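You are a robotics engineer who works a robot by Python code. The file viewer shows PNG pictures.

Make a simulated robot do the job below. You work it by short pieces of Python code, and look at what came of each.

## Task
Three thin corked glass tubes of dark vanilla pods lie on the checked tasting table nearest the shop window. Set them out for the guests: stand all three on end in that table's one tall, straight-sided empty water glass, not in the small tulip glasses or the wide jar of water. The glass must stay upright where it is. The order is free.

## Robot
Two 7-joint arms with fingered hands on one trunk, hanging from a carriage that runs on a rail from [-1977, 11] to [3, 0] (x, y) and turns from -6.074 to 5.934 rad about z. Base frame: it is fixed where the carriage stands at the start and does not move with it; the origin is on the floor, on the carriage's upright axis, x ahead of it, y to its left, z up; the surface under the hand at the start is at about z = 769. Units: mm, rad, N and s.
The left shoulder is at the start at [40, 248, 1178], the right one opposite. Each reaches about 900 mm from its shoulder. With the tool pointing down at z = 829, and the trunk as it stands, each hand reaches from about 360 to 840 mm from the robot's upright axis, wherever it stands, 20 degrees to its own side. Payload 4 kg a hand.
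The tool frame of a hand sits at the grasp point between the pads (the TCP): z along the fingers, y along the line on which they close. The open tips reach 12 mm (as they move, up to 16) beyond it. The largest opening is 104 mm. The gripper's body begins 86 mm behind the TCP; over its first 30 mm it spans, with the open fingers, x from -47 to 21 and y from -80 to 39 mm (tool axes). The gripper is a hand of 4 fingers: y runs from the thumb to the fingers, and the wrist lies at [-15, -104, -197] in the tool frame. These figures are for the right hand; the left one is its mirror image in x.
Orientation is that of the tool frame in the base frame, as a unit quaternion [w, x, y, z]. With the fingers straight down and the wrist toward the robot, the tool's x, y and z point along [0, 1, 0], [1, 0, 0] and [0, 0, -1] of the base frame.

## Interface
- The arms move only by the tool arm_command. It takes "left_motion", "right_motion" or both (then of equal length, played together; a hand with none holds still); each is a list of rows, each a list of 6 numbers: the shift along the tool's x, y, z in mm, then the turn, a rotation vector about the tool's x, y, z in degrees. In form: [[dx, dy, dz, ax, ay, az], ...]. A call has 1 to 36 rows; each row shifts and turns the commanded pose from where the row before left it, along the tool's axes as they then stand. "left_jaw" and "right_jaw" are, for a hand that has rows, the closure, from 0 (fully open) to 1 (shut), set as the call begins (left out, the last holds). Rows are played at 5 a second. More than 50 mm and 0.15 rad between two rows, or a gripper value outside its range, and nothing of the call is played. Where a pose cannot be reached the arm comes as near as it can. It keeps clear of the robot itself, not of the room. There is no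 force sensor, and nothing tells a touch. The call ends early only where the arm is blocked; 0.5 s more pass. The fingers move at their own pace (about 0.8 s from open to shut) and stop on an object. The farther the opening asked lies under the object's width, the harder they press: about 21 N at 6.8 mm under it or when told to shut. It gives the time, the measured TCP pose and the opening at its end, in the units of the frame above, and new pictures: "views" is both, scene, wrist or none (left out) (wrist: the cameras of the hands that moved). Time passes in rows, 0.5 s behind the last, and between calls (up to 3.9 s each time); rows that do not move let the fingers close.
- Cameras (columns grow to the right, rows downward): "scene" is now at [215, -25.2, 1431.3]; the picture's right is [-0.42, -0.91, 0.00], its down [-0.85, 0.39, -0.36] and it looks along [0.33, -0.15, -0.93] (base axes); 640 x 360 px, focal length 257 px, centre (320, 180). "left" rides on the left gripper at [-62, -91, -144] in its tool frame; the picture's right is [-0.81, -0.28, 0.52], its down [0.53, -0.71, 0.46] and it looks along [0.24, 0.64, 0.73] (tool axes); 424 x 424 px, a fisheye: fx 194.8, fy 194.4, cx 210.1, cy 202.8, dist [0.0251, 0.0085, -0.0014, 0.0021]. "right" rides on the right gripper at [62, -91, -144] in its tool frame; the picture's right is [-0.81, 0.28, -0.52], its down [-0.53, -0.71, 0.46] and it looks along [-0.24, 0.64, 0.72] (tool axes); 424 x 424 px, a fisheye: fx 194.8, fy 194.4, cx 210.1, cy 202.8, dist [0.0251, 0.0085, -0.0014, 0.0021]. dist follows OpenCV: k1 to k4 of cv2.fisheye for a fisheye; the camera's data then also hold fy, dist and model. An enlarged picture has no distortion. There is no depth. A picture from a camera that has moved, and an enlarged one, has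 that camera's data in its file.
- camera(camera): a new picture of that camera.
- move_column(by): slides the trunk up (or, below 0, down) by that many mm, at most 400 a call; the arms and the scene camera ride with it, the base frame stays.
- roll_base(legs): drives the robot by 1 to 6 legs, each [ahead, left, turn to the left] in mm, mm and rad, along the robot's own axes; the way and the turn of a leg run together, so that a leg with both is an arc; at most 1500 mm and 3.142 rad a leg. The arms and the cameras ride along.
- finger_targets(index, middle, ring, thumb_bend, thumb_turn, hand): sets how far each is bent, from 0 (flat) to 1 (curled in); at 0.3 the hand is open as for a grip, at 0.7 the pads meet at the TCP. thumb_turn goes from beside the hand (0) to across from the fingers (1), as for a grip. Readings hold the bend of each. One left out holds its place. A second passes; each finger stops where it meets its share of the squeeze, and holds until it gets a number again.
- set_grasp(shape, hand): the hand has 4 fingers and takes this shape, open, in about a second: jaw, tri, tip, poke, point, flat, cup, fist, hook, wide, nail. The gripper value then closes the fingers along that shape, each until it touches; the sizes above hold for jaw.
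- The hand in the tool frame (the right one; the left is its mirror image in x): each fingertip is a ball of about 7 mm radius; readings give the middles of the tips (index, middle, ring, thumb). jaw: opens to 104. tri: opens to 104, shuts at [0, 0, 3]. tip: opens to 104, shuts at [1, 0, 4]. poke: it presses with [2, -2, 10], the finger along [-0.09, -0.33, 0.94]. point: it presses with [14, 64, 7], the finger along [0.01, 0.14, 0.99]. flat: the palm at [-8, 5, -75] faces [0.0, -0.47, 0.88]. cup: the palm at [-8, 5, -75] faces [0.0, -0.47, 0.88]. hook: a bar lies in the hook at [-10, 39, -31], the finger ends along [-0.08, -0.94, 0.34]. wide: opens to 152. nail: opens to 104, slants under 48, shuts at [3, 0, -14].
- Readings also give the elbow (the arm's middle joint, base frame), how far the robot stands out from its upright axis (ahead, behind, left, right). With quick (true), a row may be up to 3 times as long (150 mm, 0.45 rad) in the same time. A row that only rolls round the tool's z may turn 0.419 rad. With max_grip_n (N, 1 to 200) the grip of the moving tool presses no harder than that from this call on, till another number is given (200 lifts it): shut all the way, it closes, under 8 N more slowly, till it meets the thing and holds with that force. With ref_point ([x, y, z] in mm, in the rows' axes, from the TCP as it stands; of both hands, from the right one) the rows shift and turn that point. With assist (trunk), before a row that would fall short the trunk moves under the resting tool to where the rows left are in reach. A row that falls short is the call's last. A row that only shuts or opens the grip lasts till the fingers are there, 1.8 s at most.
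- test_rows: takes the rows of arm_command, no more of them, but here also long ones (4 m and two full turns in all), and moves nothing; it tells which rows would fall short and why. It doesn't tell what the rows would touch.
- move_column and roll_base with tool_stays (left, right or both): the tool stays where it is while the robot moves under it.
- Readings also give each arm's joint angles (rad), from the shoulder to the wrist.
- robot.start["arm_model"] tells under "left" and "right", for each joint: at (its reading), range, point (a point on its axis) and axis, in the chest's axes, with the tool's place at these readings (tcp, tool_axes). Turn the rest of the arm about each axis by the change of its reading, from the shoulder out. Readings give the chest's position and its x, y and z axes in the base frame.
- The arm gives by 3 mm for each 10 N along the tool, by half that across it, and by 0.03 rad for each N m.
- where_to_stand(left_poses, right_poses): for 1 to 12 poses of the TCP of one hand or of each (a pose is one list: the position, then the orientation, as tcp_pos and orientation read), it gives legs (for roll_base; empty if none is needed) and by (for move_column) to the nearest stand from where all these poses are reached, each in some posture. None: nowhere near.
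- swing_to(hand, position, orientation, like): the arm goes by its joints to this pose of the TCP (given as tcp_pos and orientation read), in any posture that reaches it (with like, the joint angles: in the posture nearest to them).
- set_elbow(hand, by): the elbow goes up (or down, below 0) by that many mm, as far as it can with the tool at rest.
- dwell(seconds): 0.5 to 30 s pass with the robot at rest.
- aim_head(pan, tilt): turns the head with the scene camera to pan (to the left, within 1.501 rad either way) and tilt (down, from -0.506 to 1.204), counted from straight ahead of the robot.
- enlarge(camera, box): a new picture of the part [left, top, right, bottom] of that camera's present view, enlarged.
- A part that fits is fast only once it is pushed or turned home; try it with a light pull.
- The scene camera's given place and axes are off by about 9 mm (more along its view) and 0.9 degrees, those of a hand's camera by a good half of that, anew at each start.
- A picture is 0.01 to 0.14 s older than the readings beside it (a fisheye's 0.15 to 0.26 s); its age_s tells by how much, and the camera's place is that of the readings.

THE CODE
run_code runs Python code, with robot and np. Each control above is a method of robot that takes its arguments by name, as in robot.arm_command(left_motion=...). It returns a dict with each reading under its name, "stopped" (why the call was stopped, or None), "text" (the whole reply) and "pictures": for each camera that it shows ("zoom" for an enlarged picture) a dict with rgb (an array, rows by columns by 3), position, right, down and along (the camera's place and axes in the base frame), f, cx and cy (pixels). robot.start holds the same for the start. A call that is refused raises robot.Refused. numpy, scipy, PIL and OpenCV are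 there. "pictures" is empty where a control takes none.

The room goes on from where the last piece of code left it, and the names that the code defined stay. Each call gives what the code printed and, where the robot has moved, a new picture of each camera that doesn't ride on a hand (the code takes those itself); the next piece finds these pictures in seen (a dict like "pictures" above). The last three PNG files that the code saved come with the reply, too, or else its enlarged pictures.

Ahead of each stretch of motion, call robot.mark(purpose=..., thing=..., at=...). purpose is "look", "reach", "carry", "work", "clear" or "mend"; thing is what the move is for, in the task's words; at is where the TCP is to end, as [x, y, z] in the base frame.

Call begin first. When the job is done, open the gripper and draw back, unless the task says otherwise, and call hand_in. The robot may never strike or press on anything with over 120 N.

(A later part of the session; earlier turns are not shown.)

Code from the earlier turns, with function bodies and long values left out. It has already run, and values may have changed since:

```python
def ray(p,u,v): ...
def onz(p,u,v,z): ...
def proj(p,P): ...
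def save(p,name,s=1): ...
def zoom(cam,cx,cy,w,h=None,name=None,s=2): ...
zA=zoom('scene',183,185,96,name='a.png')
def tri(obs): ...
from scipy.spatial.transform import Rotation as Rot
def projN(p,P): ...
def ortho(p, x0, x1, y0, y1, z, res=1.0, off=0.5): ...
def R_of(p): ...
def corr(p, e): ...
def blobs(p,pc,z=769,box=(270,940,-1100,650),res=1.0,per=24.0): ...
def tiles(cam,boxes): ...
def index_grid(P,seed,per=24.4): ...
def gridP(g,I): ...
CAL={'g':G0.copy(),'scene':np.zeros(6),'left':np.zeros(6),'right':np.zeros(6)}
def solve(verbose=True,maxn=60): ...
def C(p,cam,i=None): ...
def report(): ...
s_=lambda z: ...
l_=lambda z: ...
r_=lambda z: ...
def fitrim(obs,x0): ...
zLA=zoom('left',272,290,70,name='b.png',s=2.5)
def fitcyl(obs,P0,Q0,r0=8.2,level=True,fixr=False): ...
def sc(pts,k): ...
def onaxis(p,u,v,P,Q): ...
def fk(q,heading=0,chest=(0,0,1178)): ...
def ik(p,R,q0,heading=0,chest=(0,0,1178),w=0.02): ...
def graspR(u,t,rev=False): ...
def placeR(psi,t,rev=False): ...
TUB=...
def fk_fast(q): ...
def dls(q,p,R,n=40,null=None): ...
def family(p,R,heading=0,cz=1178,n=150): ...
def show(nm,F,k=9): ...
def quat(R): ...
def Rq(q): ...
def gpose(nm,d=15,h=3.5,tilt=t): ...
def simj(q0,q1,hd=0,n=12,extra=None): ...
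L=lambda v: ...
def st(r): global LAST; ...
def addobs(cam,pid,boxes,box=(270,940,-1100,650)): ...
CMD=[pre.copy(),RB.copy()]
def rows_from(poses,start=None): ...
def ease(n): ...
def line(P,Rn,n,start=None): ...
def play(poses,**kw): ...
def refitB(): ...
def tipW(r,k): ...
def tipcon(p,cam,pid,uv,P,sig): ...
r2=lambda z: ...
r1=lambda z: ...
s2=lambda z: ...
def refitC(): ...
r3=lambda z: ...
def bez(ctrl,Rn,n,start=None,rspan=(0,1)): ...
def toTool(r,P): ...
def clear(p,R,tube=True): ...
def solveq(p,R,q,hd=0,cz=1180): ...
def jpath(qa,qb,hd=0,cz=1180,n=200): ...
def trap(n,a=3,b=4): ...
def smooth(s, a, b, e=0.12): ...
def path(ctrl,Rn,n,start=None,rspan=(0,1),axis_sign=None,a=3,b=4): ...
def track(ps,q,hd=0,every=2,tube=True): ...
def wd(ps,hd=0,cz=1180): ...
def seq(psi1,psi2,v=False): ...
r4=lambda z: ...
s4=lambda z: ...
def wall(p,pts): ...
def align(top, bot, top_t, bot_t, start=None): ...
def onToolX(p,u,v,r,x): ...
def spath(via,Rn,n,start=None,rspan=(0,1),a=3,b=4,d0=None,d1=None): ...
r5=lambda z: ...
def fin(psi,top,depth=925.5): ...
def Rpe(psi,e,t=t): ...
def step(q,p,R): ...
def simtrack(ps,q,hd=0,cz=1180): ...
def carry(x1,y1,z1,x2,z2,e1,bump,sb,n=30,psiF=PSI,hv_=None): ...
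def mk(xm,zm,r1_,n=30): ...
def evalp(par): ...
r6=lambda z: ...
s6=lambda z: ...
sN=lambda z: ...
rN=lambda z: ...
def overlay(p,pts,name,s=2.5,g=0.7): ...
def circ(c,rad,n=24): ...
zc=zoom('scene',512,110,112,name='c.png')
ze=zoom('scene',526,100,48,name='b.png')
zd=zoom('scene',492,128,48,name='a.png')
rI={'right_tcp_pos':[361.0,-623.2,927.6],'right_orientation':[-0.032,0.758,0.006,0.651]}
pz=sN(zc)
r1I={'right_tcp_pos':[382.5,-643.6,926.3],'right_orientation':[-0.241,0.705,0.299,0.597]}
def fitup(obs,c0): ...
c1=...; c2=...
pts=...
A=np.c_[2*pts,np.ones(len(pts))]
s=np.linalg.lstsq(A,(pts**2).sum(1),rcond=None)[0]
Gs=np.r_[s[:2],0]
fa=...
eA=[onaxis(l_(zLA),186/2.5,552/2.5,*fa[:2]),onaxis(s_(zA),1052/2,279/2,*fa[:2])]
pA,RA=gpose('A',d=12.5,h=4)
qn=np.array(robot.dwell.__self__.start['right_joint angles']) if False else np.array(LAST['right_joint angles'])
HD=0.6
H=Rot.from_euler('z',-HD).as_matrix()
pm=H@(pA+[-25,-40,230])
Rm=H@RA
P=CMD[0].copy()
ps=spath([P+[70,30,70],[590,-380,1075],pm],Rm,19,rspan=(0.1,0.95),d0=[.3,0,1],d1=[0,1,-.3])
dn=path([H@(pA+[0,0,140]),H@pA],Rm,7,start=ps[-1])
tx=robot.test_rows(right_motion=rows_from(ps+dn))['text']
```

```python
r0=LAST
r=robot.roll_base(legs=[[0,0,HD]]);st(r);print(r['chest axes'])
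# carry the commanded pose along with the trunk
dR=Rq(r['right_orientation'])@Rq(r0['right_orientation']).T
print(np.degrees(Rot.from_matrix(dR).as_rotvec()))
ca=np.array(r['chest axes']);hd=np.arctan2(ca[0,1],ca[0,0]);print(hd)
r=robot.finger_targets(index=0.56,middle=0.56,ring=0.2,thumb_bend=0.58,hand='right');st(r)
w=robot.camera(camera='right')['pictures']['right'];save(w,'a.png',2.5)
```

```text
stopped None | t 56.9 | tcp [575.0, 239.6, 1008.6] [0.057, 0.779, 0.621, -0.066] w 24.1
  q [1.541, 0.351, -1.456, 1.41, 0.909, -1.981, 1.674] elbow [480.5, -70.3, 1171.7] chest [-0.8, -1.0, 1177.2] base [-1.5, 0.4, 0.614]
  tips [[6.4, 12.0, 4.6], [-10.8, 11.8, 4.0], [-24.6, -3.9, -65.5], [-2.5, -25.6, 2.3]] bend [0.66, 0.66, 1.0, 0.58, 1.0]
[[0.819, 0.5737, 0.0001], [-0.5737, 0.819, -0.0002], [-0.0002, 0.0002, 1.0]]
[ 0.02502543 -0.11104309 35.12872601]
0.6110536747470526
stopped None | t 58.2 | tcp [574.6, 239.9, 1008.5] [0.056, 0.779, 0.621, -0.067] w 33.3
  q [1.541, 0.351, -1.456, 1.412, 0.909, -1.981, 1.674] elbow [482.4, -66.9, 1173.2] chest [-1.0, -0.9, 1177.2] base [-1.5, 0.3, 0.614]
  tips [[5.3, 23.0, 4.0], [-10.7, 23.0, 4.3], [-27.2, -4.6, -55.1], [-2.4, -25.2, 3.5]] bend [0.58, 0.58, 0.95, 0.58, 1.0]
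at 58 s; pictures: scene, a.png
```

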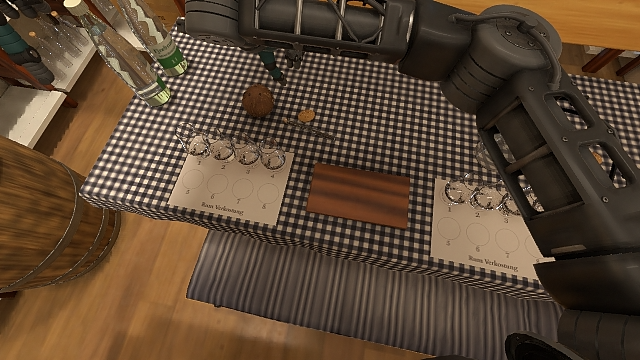

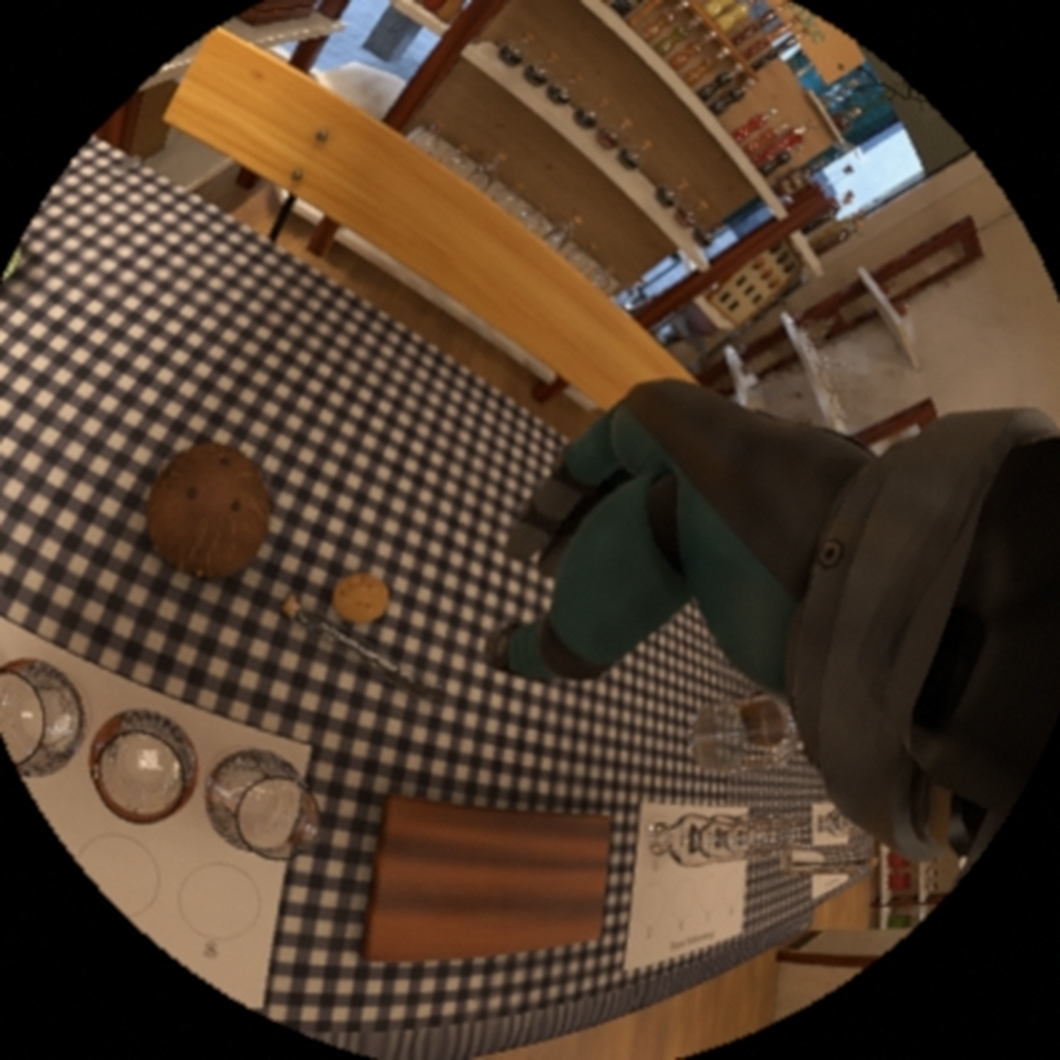

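```python
print(r['text'])
zs=zoom('scene',285,60,110,name='a.png')
```

```text
time_s: 58.2
left_tcp_pos: [391.4, 467.5, 1209.7]
left_orientation: [0.0, 0.461, 0.888, 0.0]
left_width: 103.7
left_shape: jaw
left_bend: [0.3, 0.3, 0.3, 0.3, 0.97]
left_fingertips: [[-6.6, 57.9, 2.9], [10.8, 59.2, 4.0], [28.0, 59.7, 0.1], [0.3, -58.3, 1.6]]
left_joint angles: [1.641, 0.623, -1.031, 1.642, 1.119, -1.763, 0.848]
left_elbow: [20.2, 522.4, 1211.5]
right_tcp_pos: [574.6, 239.9, 1008.5]
right_orientation: [0.056, 0.779, 0.621, -0.067]
right_width: 33.3
right_shape: fingers
right_bend: [0.58, 0.58, 0.95, 0.58, 1.0]
right_fingertips: [[5.3, 23.0, 4.0], [-10.7, 23.0, 4.3], [-27.2, -4.6, -55.1], [-2.4, -25.2, 3.5]]
right_joint angles: [1.541, 0.351, -1.456, 1.412, 0.909, -1.981, 1.674]
right_elbow: [482.4, -66.9, 1173.2]
trunk travel left (down, up): [-300.0, 463.0]
robot x, y, heading: [-1.5, 0.3, 0.614]
stands out: [665.0, 94.0, 498.0, 403.0]
chest position: [-1.0, -0.9, 1177.2]
chest axes: [[0.8188, 0.5741, 0.0], [-0.5741, 0.8188, 0.0], [0.0, 0.0, 1.0]]
head pan, tilt: [-0.429, 1.201]
at 58 s; pictures: a.png
```

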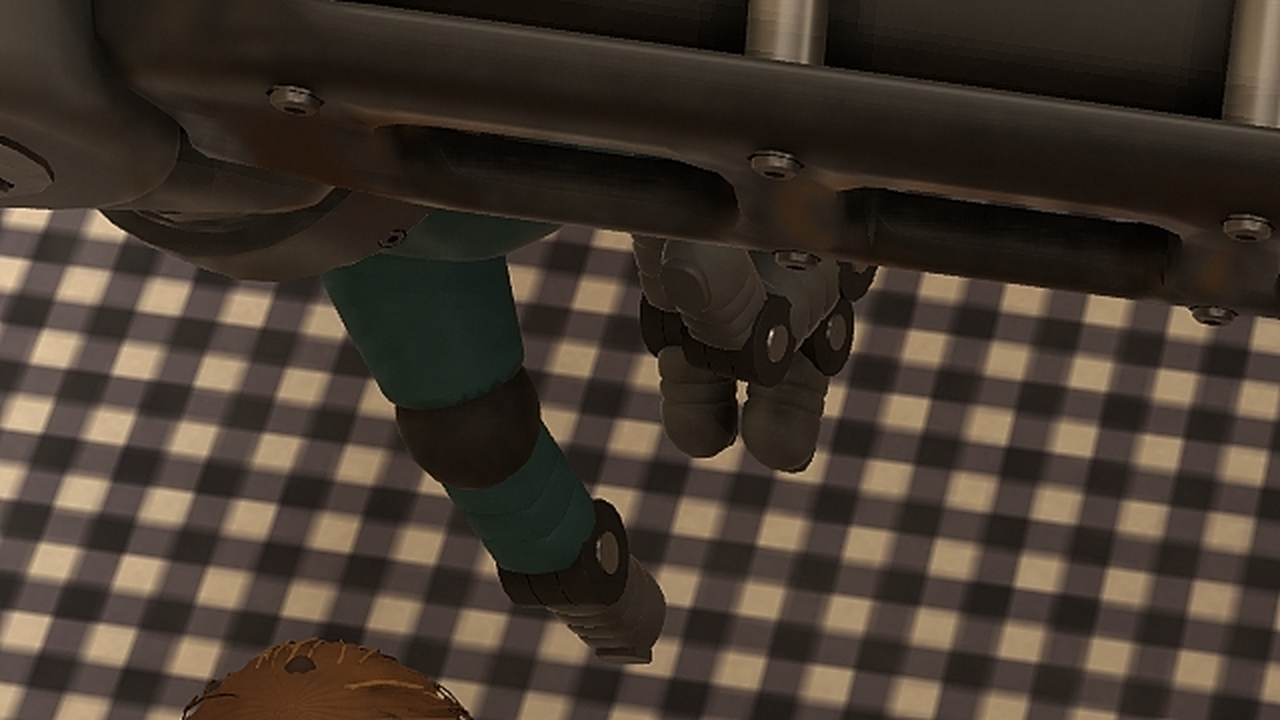

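```python
Hh=Rot.from_euler('z',0.6113).as_matrix();CMD[:]=[Hh@CMD[0],Hh@CMD[1]];print(CMD[0])
ps=path([pA+[0,0,150],pA+[0,0,45]],RA,8,a=2,b=3)
print([clear(p,R,False) for p,R in ps+[(pA,RA)]])
tx=robot.test_rows(right_motion=rows_from(ps+[(pA,RA)]))['text'];print(tx);assert tx.startswith('every')
r=play(ps)
w=robot.camera(camera='right')['pictures']['right'];save(w,'a.png',2.5)
zb=zoom('right',210,250,130,name='b.png',s=2.5)
```

```text
[ 576.05836709  240.59131864 1010.5       ]
[113, 96, 72, 45, 21, 17, 16, 10, -8]
every row is in reach
right fingertips at the last pose, as now bent (base frame): [[628.0, 274.0, 774.0], [624.0, 258.0, 777.0], [596.0, 259.0, 838.0], [580.0, 278.0, 776.0]]
stopped None | t 60.3 | tcp [605.4, 275.6, 824.6] [0.056, 0.782, 0.617, -0.07] w 36.0
  q [1.319, 0.168, -1.621, 1.012, 0.789, -1.63, 1.702] elbow [446.7, -20.6, 1098.3] chest [1.0, -0.4, 1181.0] base [-1.5, 0.3, 0.614]
  tips [[5.5, 25.3, 3.6], [-12.2, 25.5, 4.1], [-27.1, 2.8, -35.7], [-2.4, -25.2, 3.5]] bend [0.56, 0.56, 0.82, 0.57, 1.0]
  meas-cmd [ 1.7  1.5 -0.9] [-0.29 -0.   -0.14]
at 60 s; pictures: scene, a.png, b.png
```

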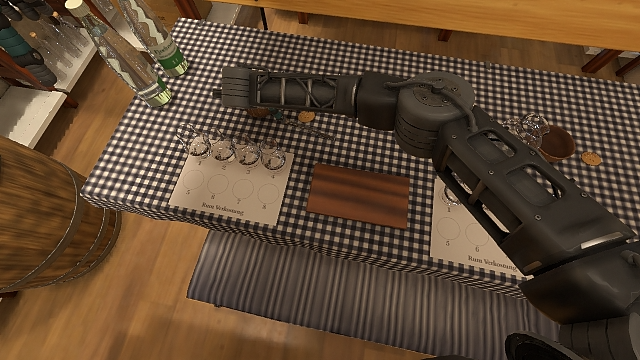

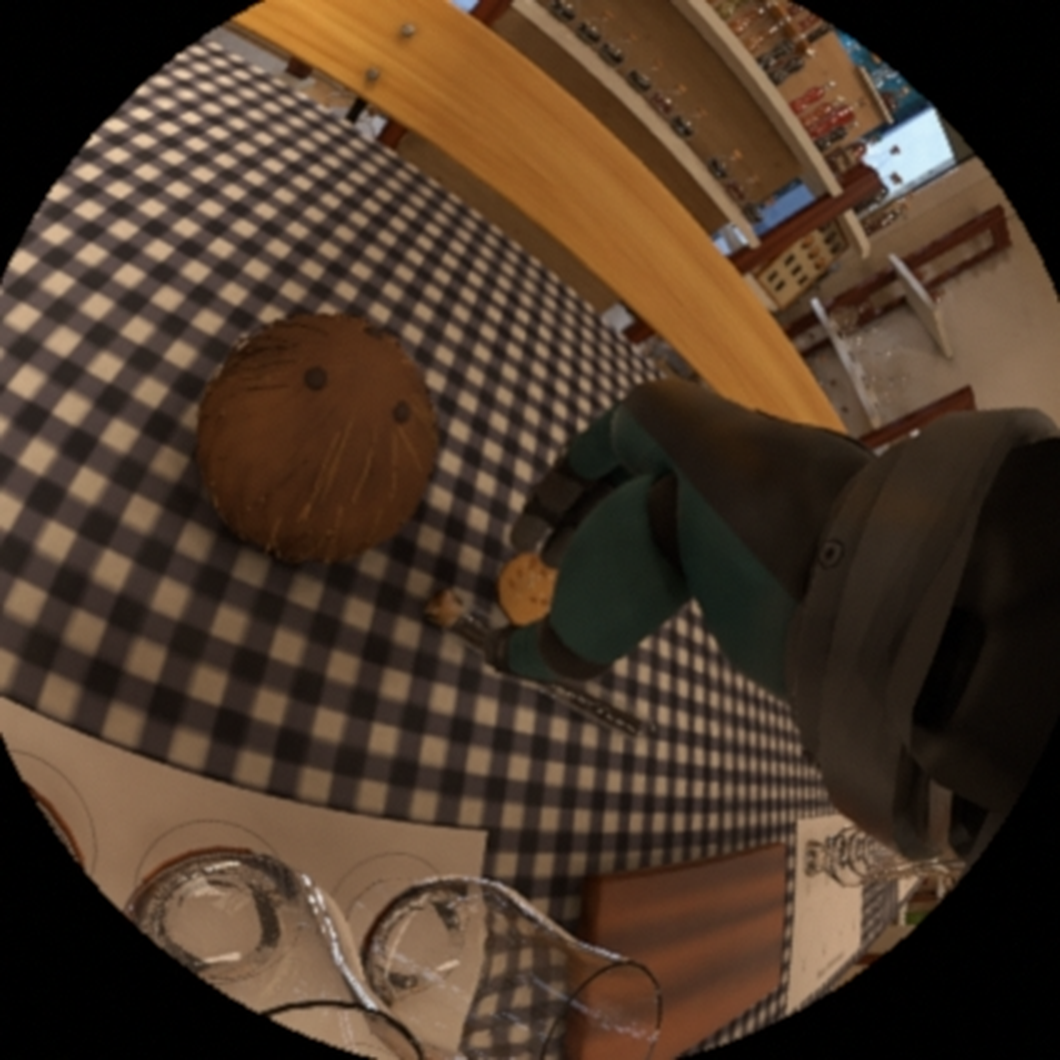

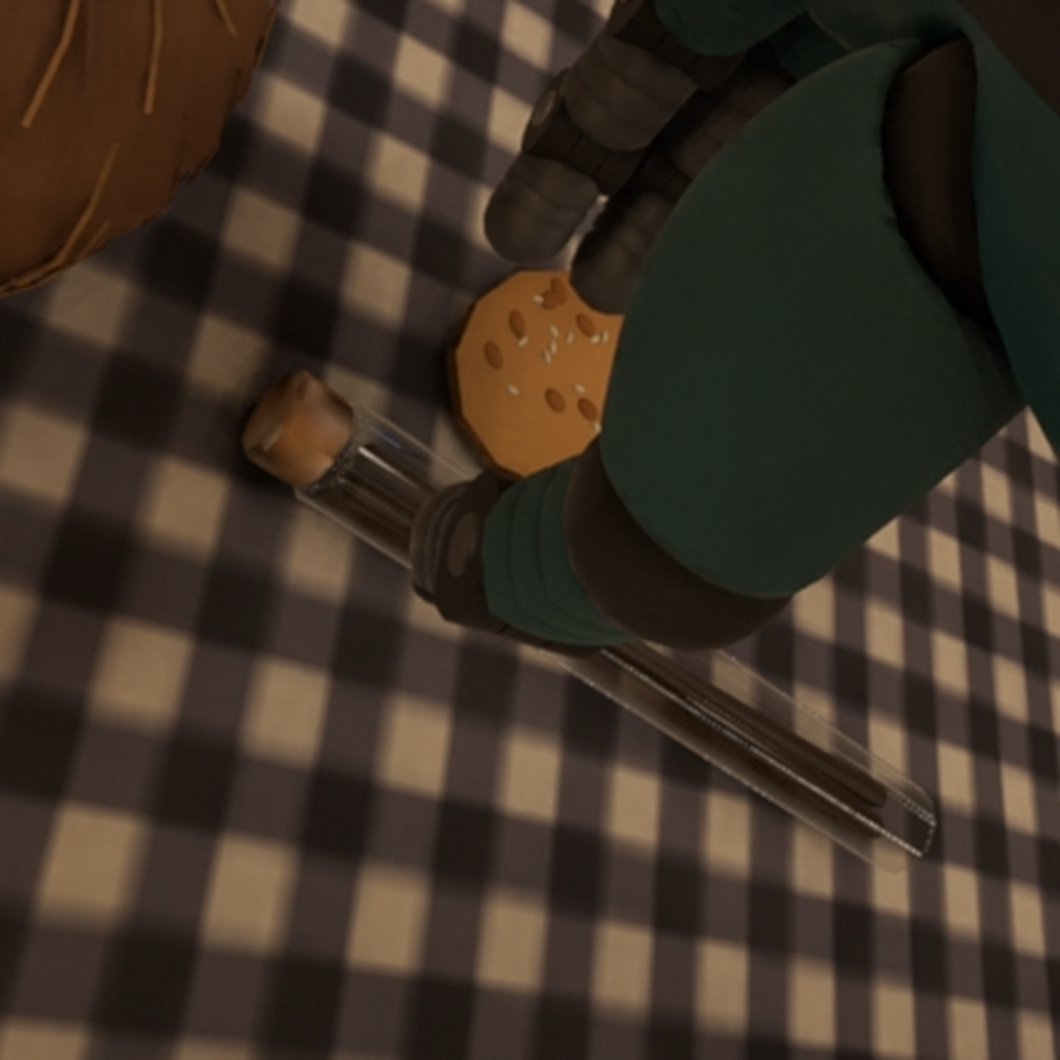

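```python
r=robot.finger_targets(ring=0.2,hand='right');st(r)
T7=addobs('right','right7',[[20,60,120,160],[20,190,120,290],[120,250,220,340],[210,280,300,350],[150,90,240,170]])
TS7=addobs('scene','scene7',[[80,20,293,140],[200,110,413,230]])
solve(False);print(CAL['g'].round(2),CAL['right'].round(3),CAL['right7'].round(3),CAL['scene7'].round(3))
zb=zoom('right',210,250,130,name='b.png',s=2.5)
zs=zoom('scene',305,125,80,name='a.png')
```

```text
stopped None | t 61.6 | tcp [605.4, 275.5, 824.9] [0.055, 0.782, 0.617, -0.069] w 36.0
  q [1.319, 0.169, -1.62, 1.014, 0.791, -1.632, 1.702] elbow [445.9, -17.9, 1100.3] chest [1.0, -0.4, 1181.0] base [-1.5, 0.3, 0.614]
  tips [[5.5, 25.3, 3.6], [-12.2, 25.5, 4.1], [-26.8, 11.3, -23.4], [-2.4, -25.2, 3.5]] bend [0.56, 0.56, 0.75, 0.57, 1.0]
[(102, [-3.3, 2.7]), (9, [-3.5, 3.2]), (11, [-2.1, 1.7]), (43, [-1.9, 0.6]), (48, [-2.2, 2.3])]
[(136, [-1.1, 1.2]), (94, [1.0, -0.5])]
[576.05 -98.93 765.86  -0.04  24.41  24.41] [ 1.72   2.709 -9.052 -0.    -0.     0.01 ] [ 0.343 -0.185  1.76   0.001  0.002  0.002] [ 0.002  0.736  2.153  0.001 -0.001  0.003]
at 62 s; pictures: scene, b.png, a.png
```

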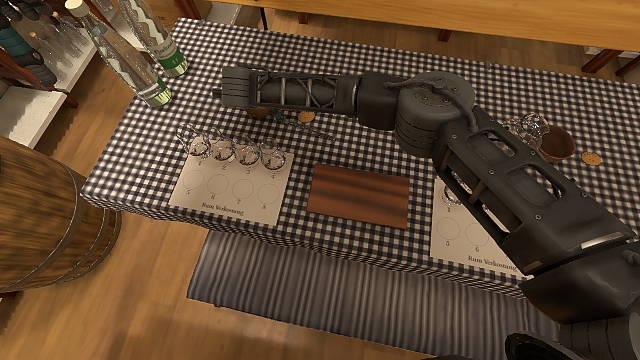

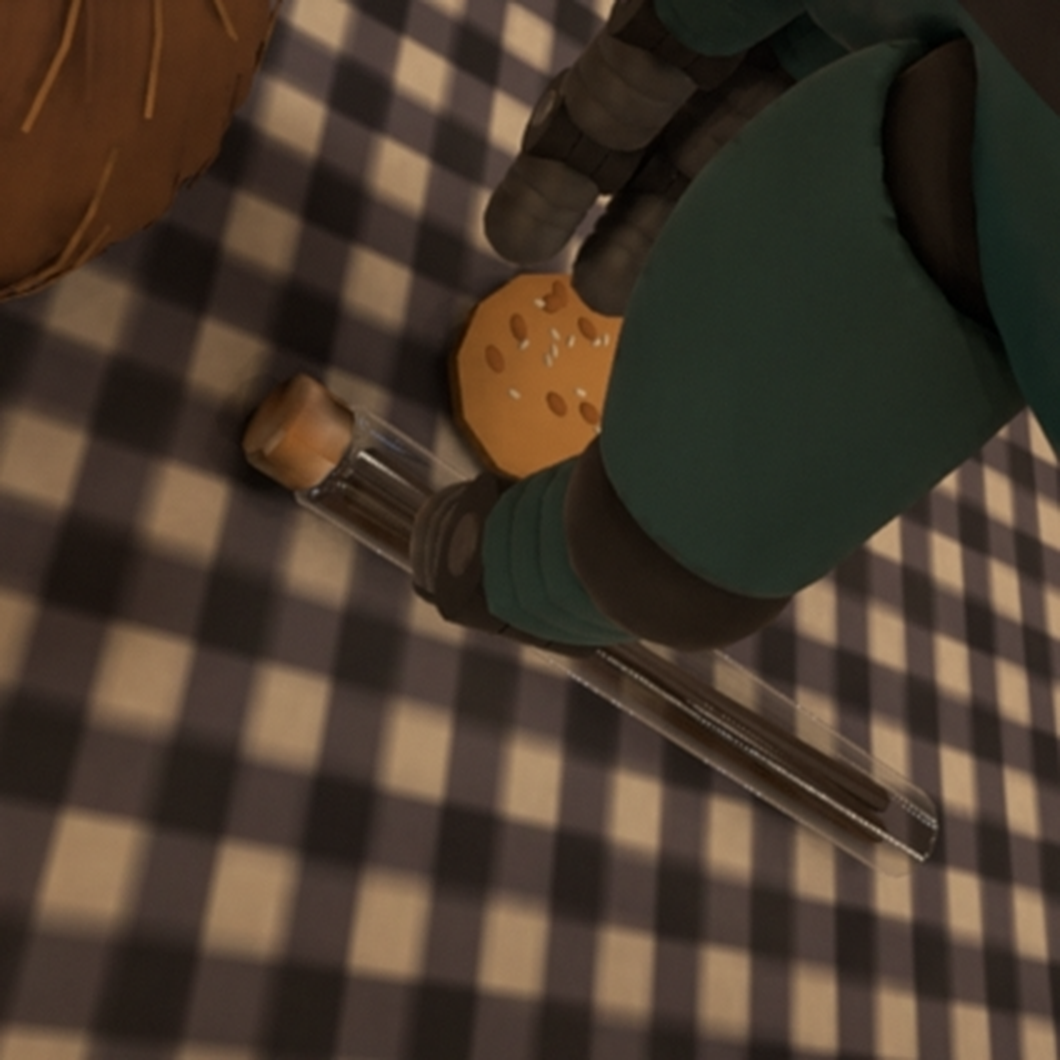

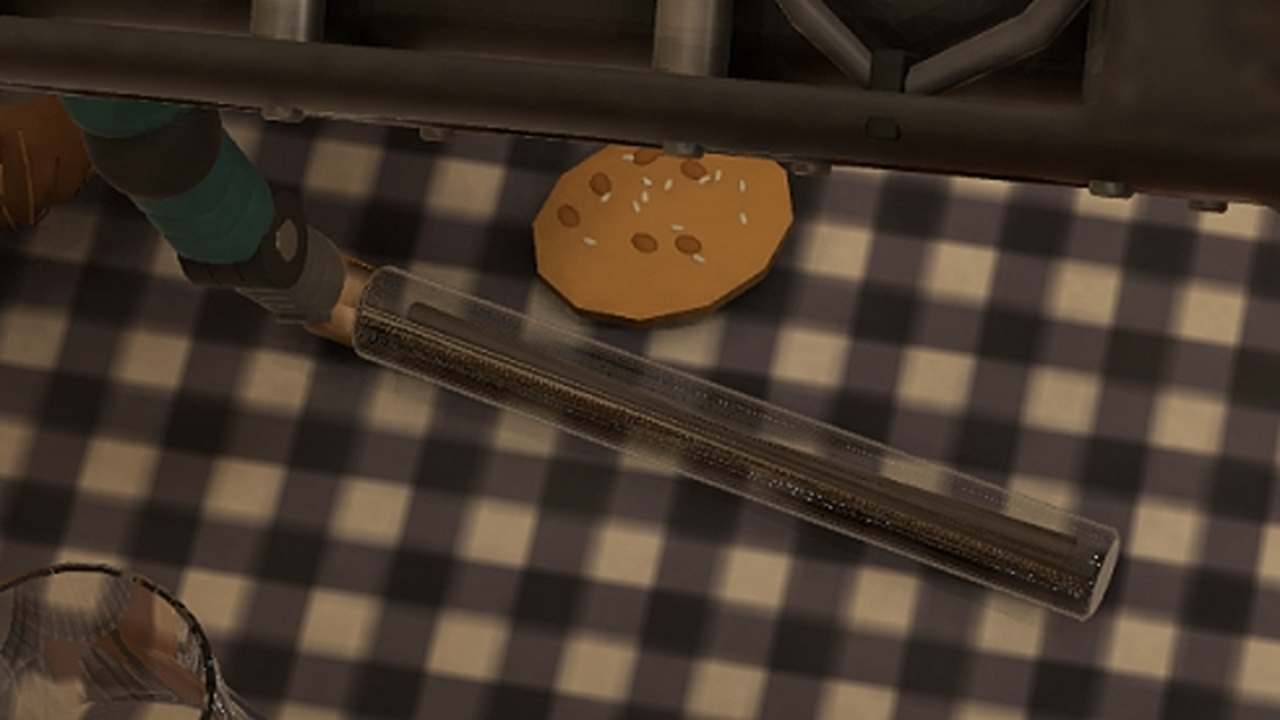

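```python
r7=lambda z:C(z,'right','right7');s7=lambda z:C(z,'scene','scene7')
oS=sc([(392,268),(1112,528),(362,356),(1082,618)],2);oR=sc([(362,410),(720,652),(915,785),(298,500),(400,565),(570,677),(880,868)],2.5)
f=fitcyl([(s7(zs),oS),(r7(zb),oR),(s_(zA),sc([(300,381),(1035,237),(320,466),(1055,321)],2))],[606,286,776],[569,129,776])
print(f[0].round(1),f[1].round(1),round(f[2],2),np.round(f[3],1))
e=[onaxis(r7(zb),274/2.5,416/2.5,*f[:2]),onaxis(s_(zA),236/2,433/2,*f[:2]),onaxis(s7(zs),1101/2,573/2,*f[:2])];print(np.round(e,1))
print('hand-relative',onz(C(zb,'right'),274/2.5,416/2.5,775.5).round(1),onz(C(zb,'right'),274/2.5,416/2.5,777).round(1))
```

```text
[604.8 286.3 775.5] [568.1 129.2 775.5] 8.61 [ 0.2 -0.2 -0.2  0.  -0.3  0.   0.1 -0.1 -0.1  0.5 -0.4  0.1  0.1  0.   0.1  0. ]
[[604.7 285.8 775.5]
 [604.9 286.8 775.5]
 [568.4 130.5 775.5]]
hand-relative [603.6 286.7 775.5] [603.  287.5 777. ]
at 62 s; pictures: none, as the robot has not moved
```

```python
TUB['A']=(np.array([603.9,286.6,775.5]),np.array([567.7,130.8,775.5]))
pA,RA=gpose('A',d=12,h=4.3);print(pA)
tgt=pA-[1.3,1.1,-0.5]
robot.mark(purpose='reach',thing='vanilla tube beside the biscuit',at=L(pA.round(1)))
r=play(path([tgt+[0,0,20],tgt],RA,5,a=1,b=2))
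zb=zoom('right',200,230,120,name='b.png',s=2.5)
zs=zoom('scene',295,118,64,name='a.png')
```

```text
[601.18415541 274.911365   779.8       ]
stopped None | t 63.1 | tcp [601.9, 274.7, 782.6] [0.058, 0.783, 0.615, -0.067] w 34.5
  q [1.251, 0.133, -1.634, 0.942, 0.744, -1.571, 1.724] elbow [435.7, -13.7, 1078.5] chest [0.9, -0.3, 1181.3] base [-1.5, 0.3, 0.614]
  tips [[4.9, 24.1, 3.9], [-12.2, 25.5, 4.1], [-27.1, 33.3, -14.8], [-2.4, -25.2, 3.5]] bend [0.57, 0.56, 0.56, 0.57, 1.0]
  meas-cmd [2.  0.9 2.3] [-0.27 -0.43 -0.58]
at 63 s; pictures: scene, b.png, a.png
```

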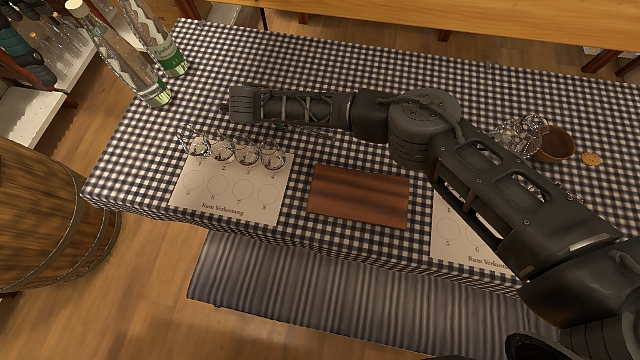

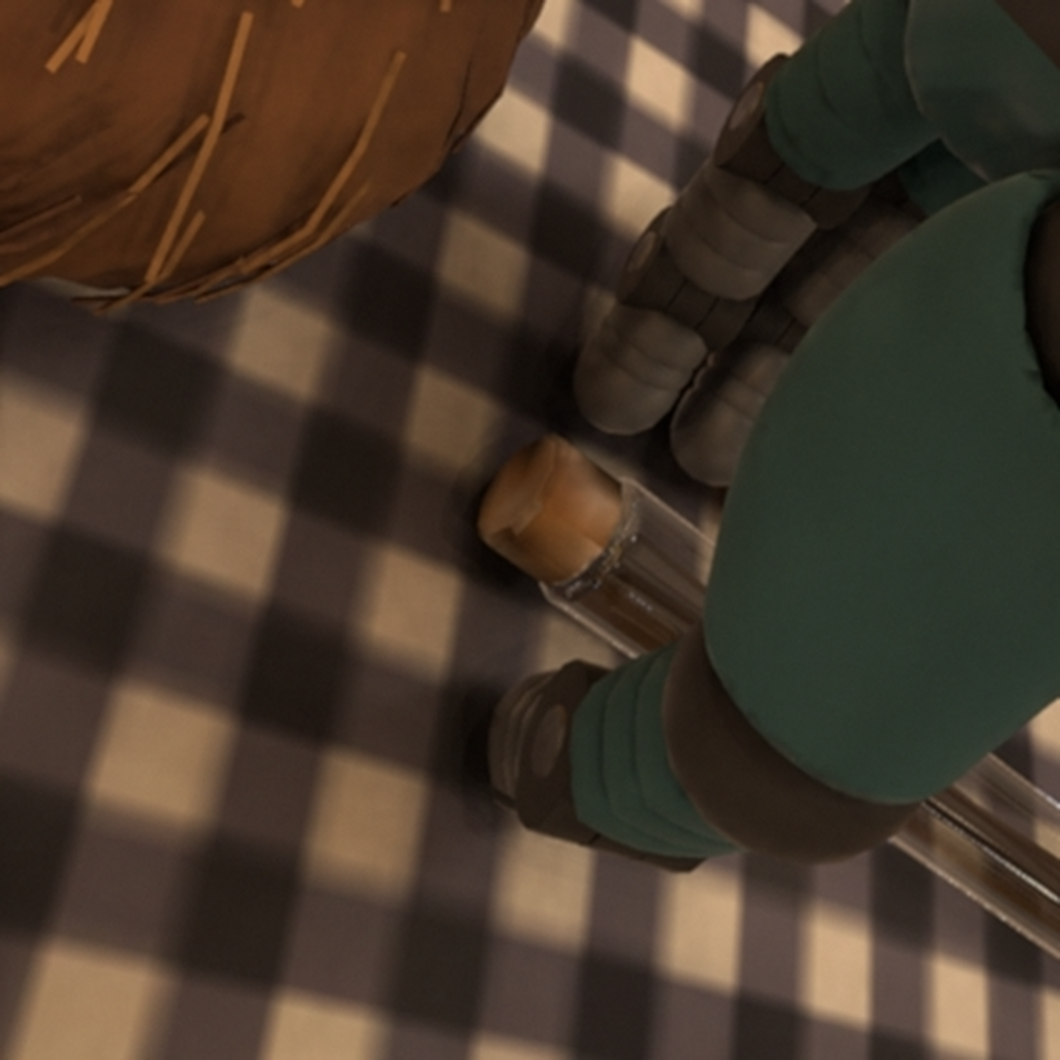

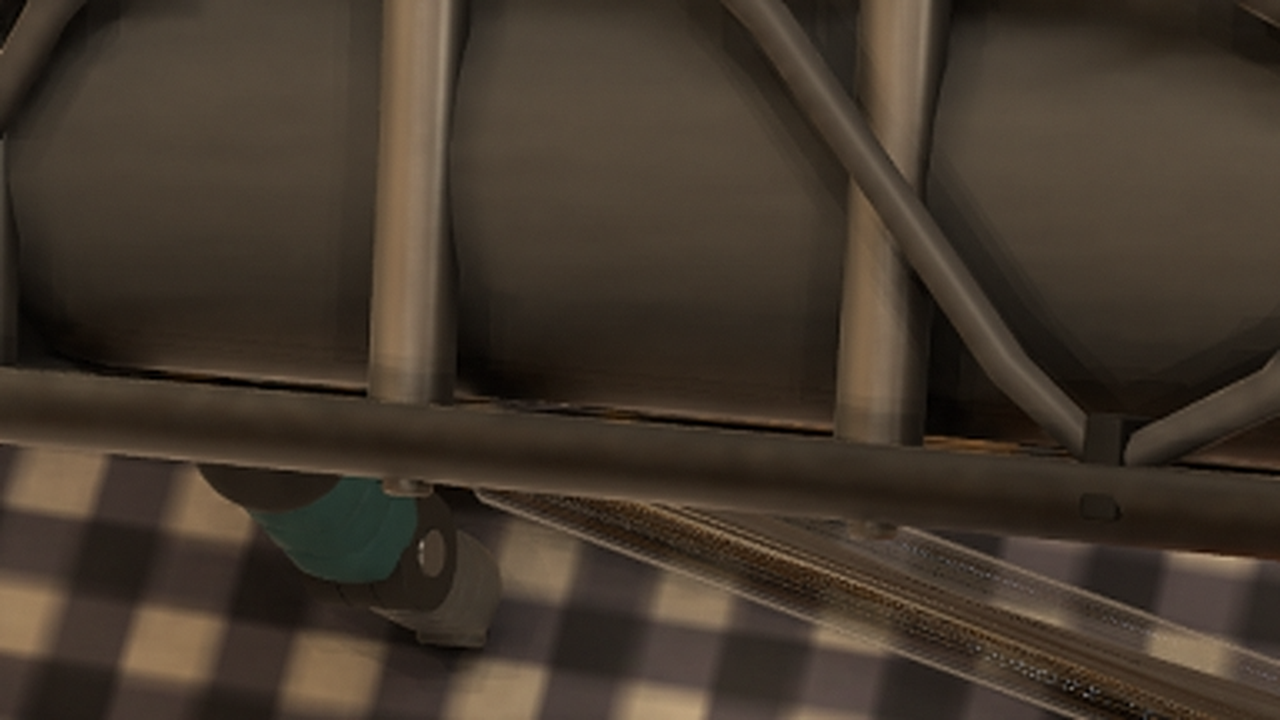

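```python
r=play([(CMD[0]+[0,0,2.2],CMD[1])])
r=robot.finger_targets(index=0.72,middle=0.72,thumb_bend=0.72,hand='right');st(r)
zb=zoom('right',200,230,120,name='b.png',s=2.5)
```

```text
stopped None | t 63.8 | tcp [599.8, 274.2, 781.8] [0.058, 0.783, 0.615, -0.067] w 37.0
  q [1.251, 0.134, -1.634, 0.948, 0.744, -1.574, 1.726] elbow [433.4, -15.7, 1076.6] chest [0.4, -0.3, 1181.1] base [-1.5, 0.3, 0.614]
  tips [[6.7, 26.0, 4.4], [-12.2, 25.5, 4.1], [-27.7, 36.5, -12.3], [-2.4, -25.2, 3.5]] bend [0.55, 0.56, 0.52, 0.57, 1.0]
  meas-cmd [-0.1  0.4 -0.7] [-0.27 -0.43 -0.58]
stopped None | t 65.1 | tcp [601.5, 274.3, 782.9] [0.057, 0.782, 0.618, -0.067] w 15.6
  q [1.251, 0.133, -1.632, 0.944, 0.745, -1.571, 1.721] elbow [435.6, -13.0, 1076.1] chest [0.5, -0.1, 1181.2] base [-1.5, 0.3, 0.614]
  tips [[6.7, 25.7, 4.7], [-11.2, 20.3, 6.2], [-28.1, 41.8, -7.7], [1.8, -4.8, 1.7]] bend [0.56, 0.59, 0.46, 0.73, 1.0]
at 65 s; pictures: scene, b.png
```

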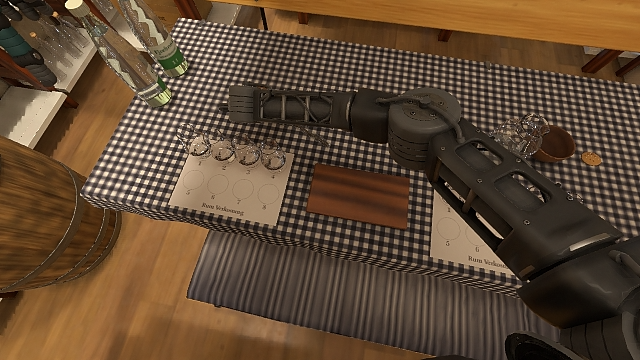

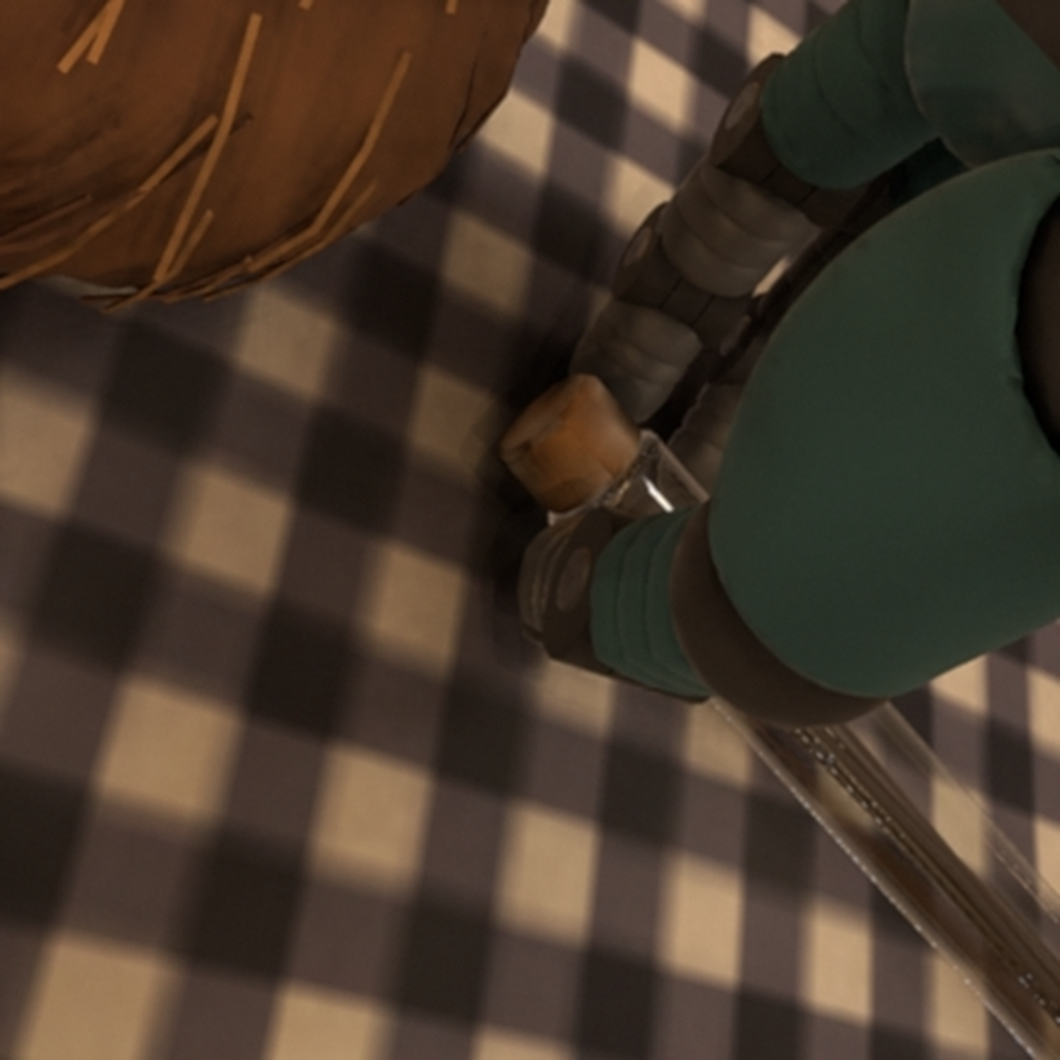

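```python
robot.mark(purpose='mend',thing='grip on the third vanilla tube',at=L((CMD[0]+[0,0,2.3]).round(1)))
r=play([(CMD[0]+[0,0,2.3],CMD[1])])
r=robot.finger_targets(index=0.665,middle=0.655,thumb_bend=0.645,hand='right');st(r)
zb=zoom('right',200,230,120,name='b.png',s=2.5)
zs=zoom('scene',305,128,80,name='a.png')
```

```text
stopped None | t 65.8 | tcp [600.5, 275.2, 783.1] [0.057, 0.782, 0.617, -0.069] w 17.9
  q [1.253, 0.134, -1.63, 0.946, 0.747, -1.574, 1.719] elbow [434.9, -12.7, 1077.9] chest [-0.0, -0.0, 1180.4] base [-1.5, 0.3, 0.614]
  tips [[6.7, 25.7, 4.7], [-12.2, 20.4, 6.4], [-27.8, 44.9, -7.3], [-0.2, -6.1, 1.6]] bend [0.55, 0.59, 0.43, 0.71, 1.0]
  meas-cmd [ 0.6  1.4 -1.7] [-0.31 -0.16 -0.35]
stopped None | t 67.1 | tcp [600.9, 275.2, 783.6] [0.056, 0.782, 0.617, -0.069] w 26.9
  q [1.253, 0.134, -1.63, 0.948, 0.747, -1.574, 1.719] elbow [437.5, -15.4, 1077.8] chest [0.2, -0.0, 1180.5] base [-1.5, 0.3, 0.614]
  tips [[7.0, 24.1, 4.9], [-10.5, 13.0, 3.0], [-27.4, 52.5, -4.5], [0.3, -16.7, 3.2]] bend [0.56, 0.66, 0.36, 0.63, 1.0]
at 67 s; pictures: scene, b.png, a.png
```

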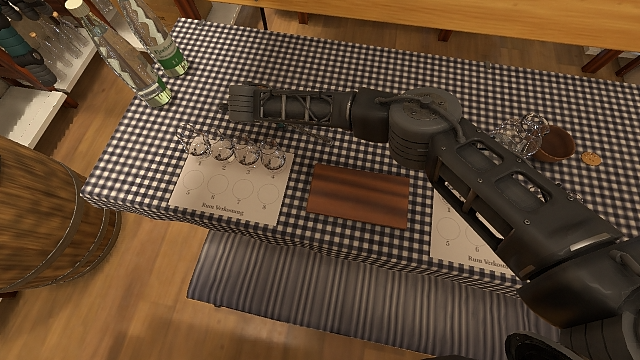

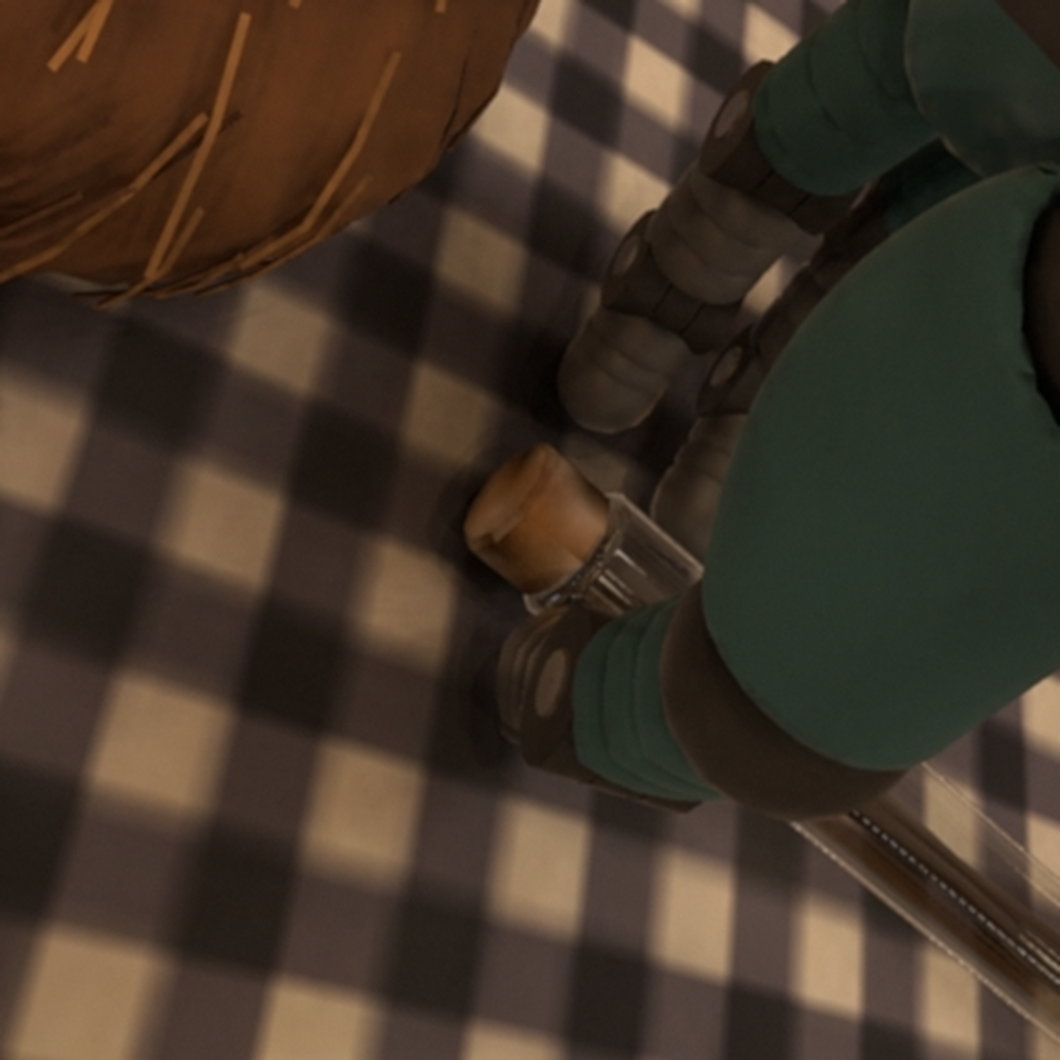

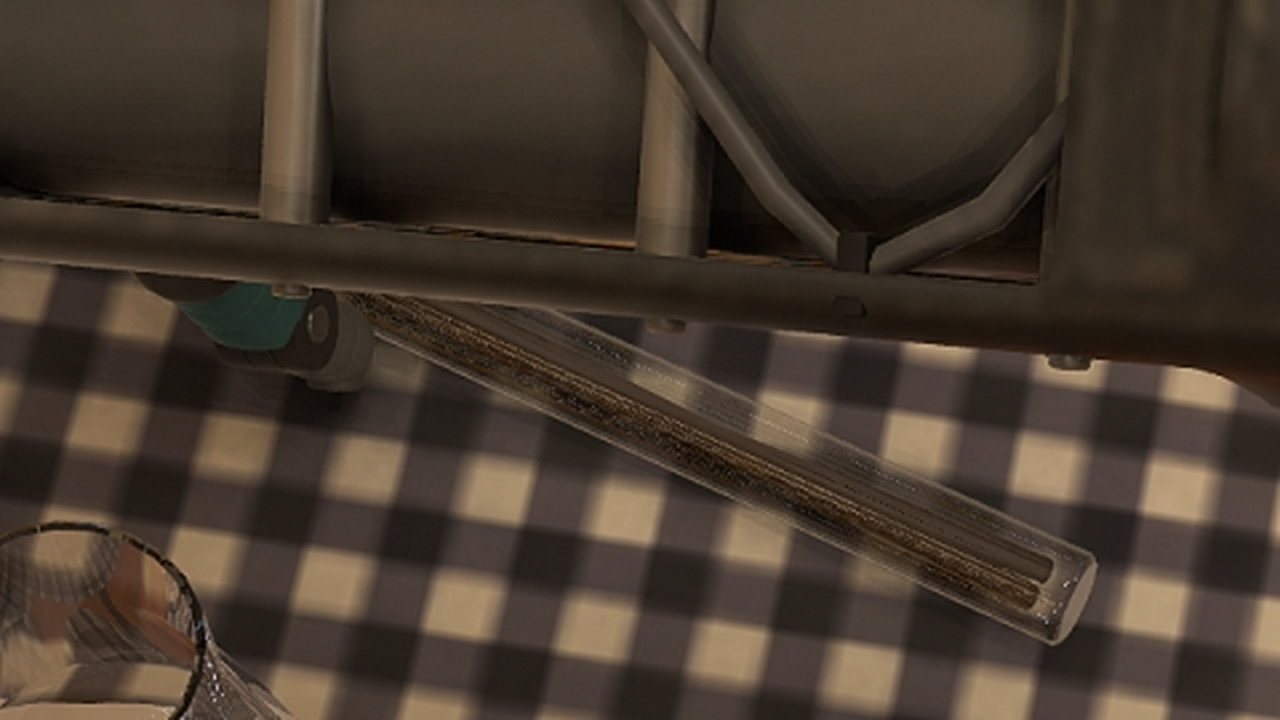

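```python
Rn=CMD[1]@Rot.from_rotvec([0,np.radians(4),0]).as_matrix();print('tool x up-component',CMD[1][2,0],Rn[2,0])
piv=np.array([-5,0,3.5]);Pn=CMD[0]+CMD[1]@piv-Rn@piv+[0,0,1.2]
assert Rn[2,0]>CMD[1][2,0]
r=play(line(Pn,Rn,2))
r=robot.finger_targets(index=0.675,middle=0.665,thumb_bend=0.70,hand='right');st(r)
zb=zoom('right',200,230,120,name='b.png',s=2.5)
zs=zoom('scene',305,128,80,name='a.png')
```

```text
tool x up-component -0.17364817766693028 -0.10452846326765342
stopped None | t 68.0 | tcp [598.8, 272.9, 784.4] [0.035, 0.783, 0.619, -0.04] w 25.9
  q [1.246, 0.197, -1.62, 1.052, 0.721, -1.55, 1.789] elbow [443.1, -32.4, 1075.9] chest [-0.1, 0.1, 1180.4] base [-1.5, 0.3, 0.614]
  tips [[7.5, 23.0, 4.9], [-11.9, 11.6, 3.8], [-28.4, 57.9, -4.0], [2.9, -17.1, 2.7]] bend [0.57, 0.67, 0.32, 0.6, 1.0]
  meas-cmd [-1.  -0.7 -2. ] [-0.16 -0.28 -0.25]
stopped None | t 68.9 | tcp [599.7, 276.1, 786.4] [0.034, 0.784, 0.619, -0.04] w 15.5
  q [1.248, 0.195, -1.618, 1.051, 0.723, -1.552, 1.787] elbow [445.5, -34.2, 1076.6] chest [-0.0, 0.1, 1180.5] base [-1.5, 0.3, 0.614]
  tips [[6.6, 18.5, 5.8], [-11.3, 15.0, 4.6], [-27.3, 63.1, -3.2], [0.5, -11.5, 3.6]] bend [0.6, 0.63, 0.29, 0.69, 1.0]
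at 69 s; pictures: scene, b.png, a.png
```

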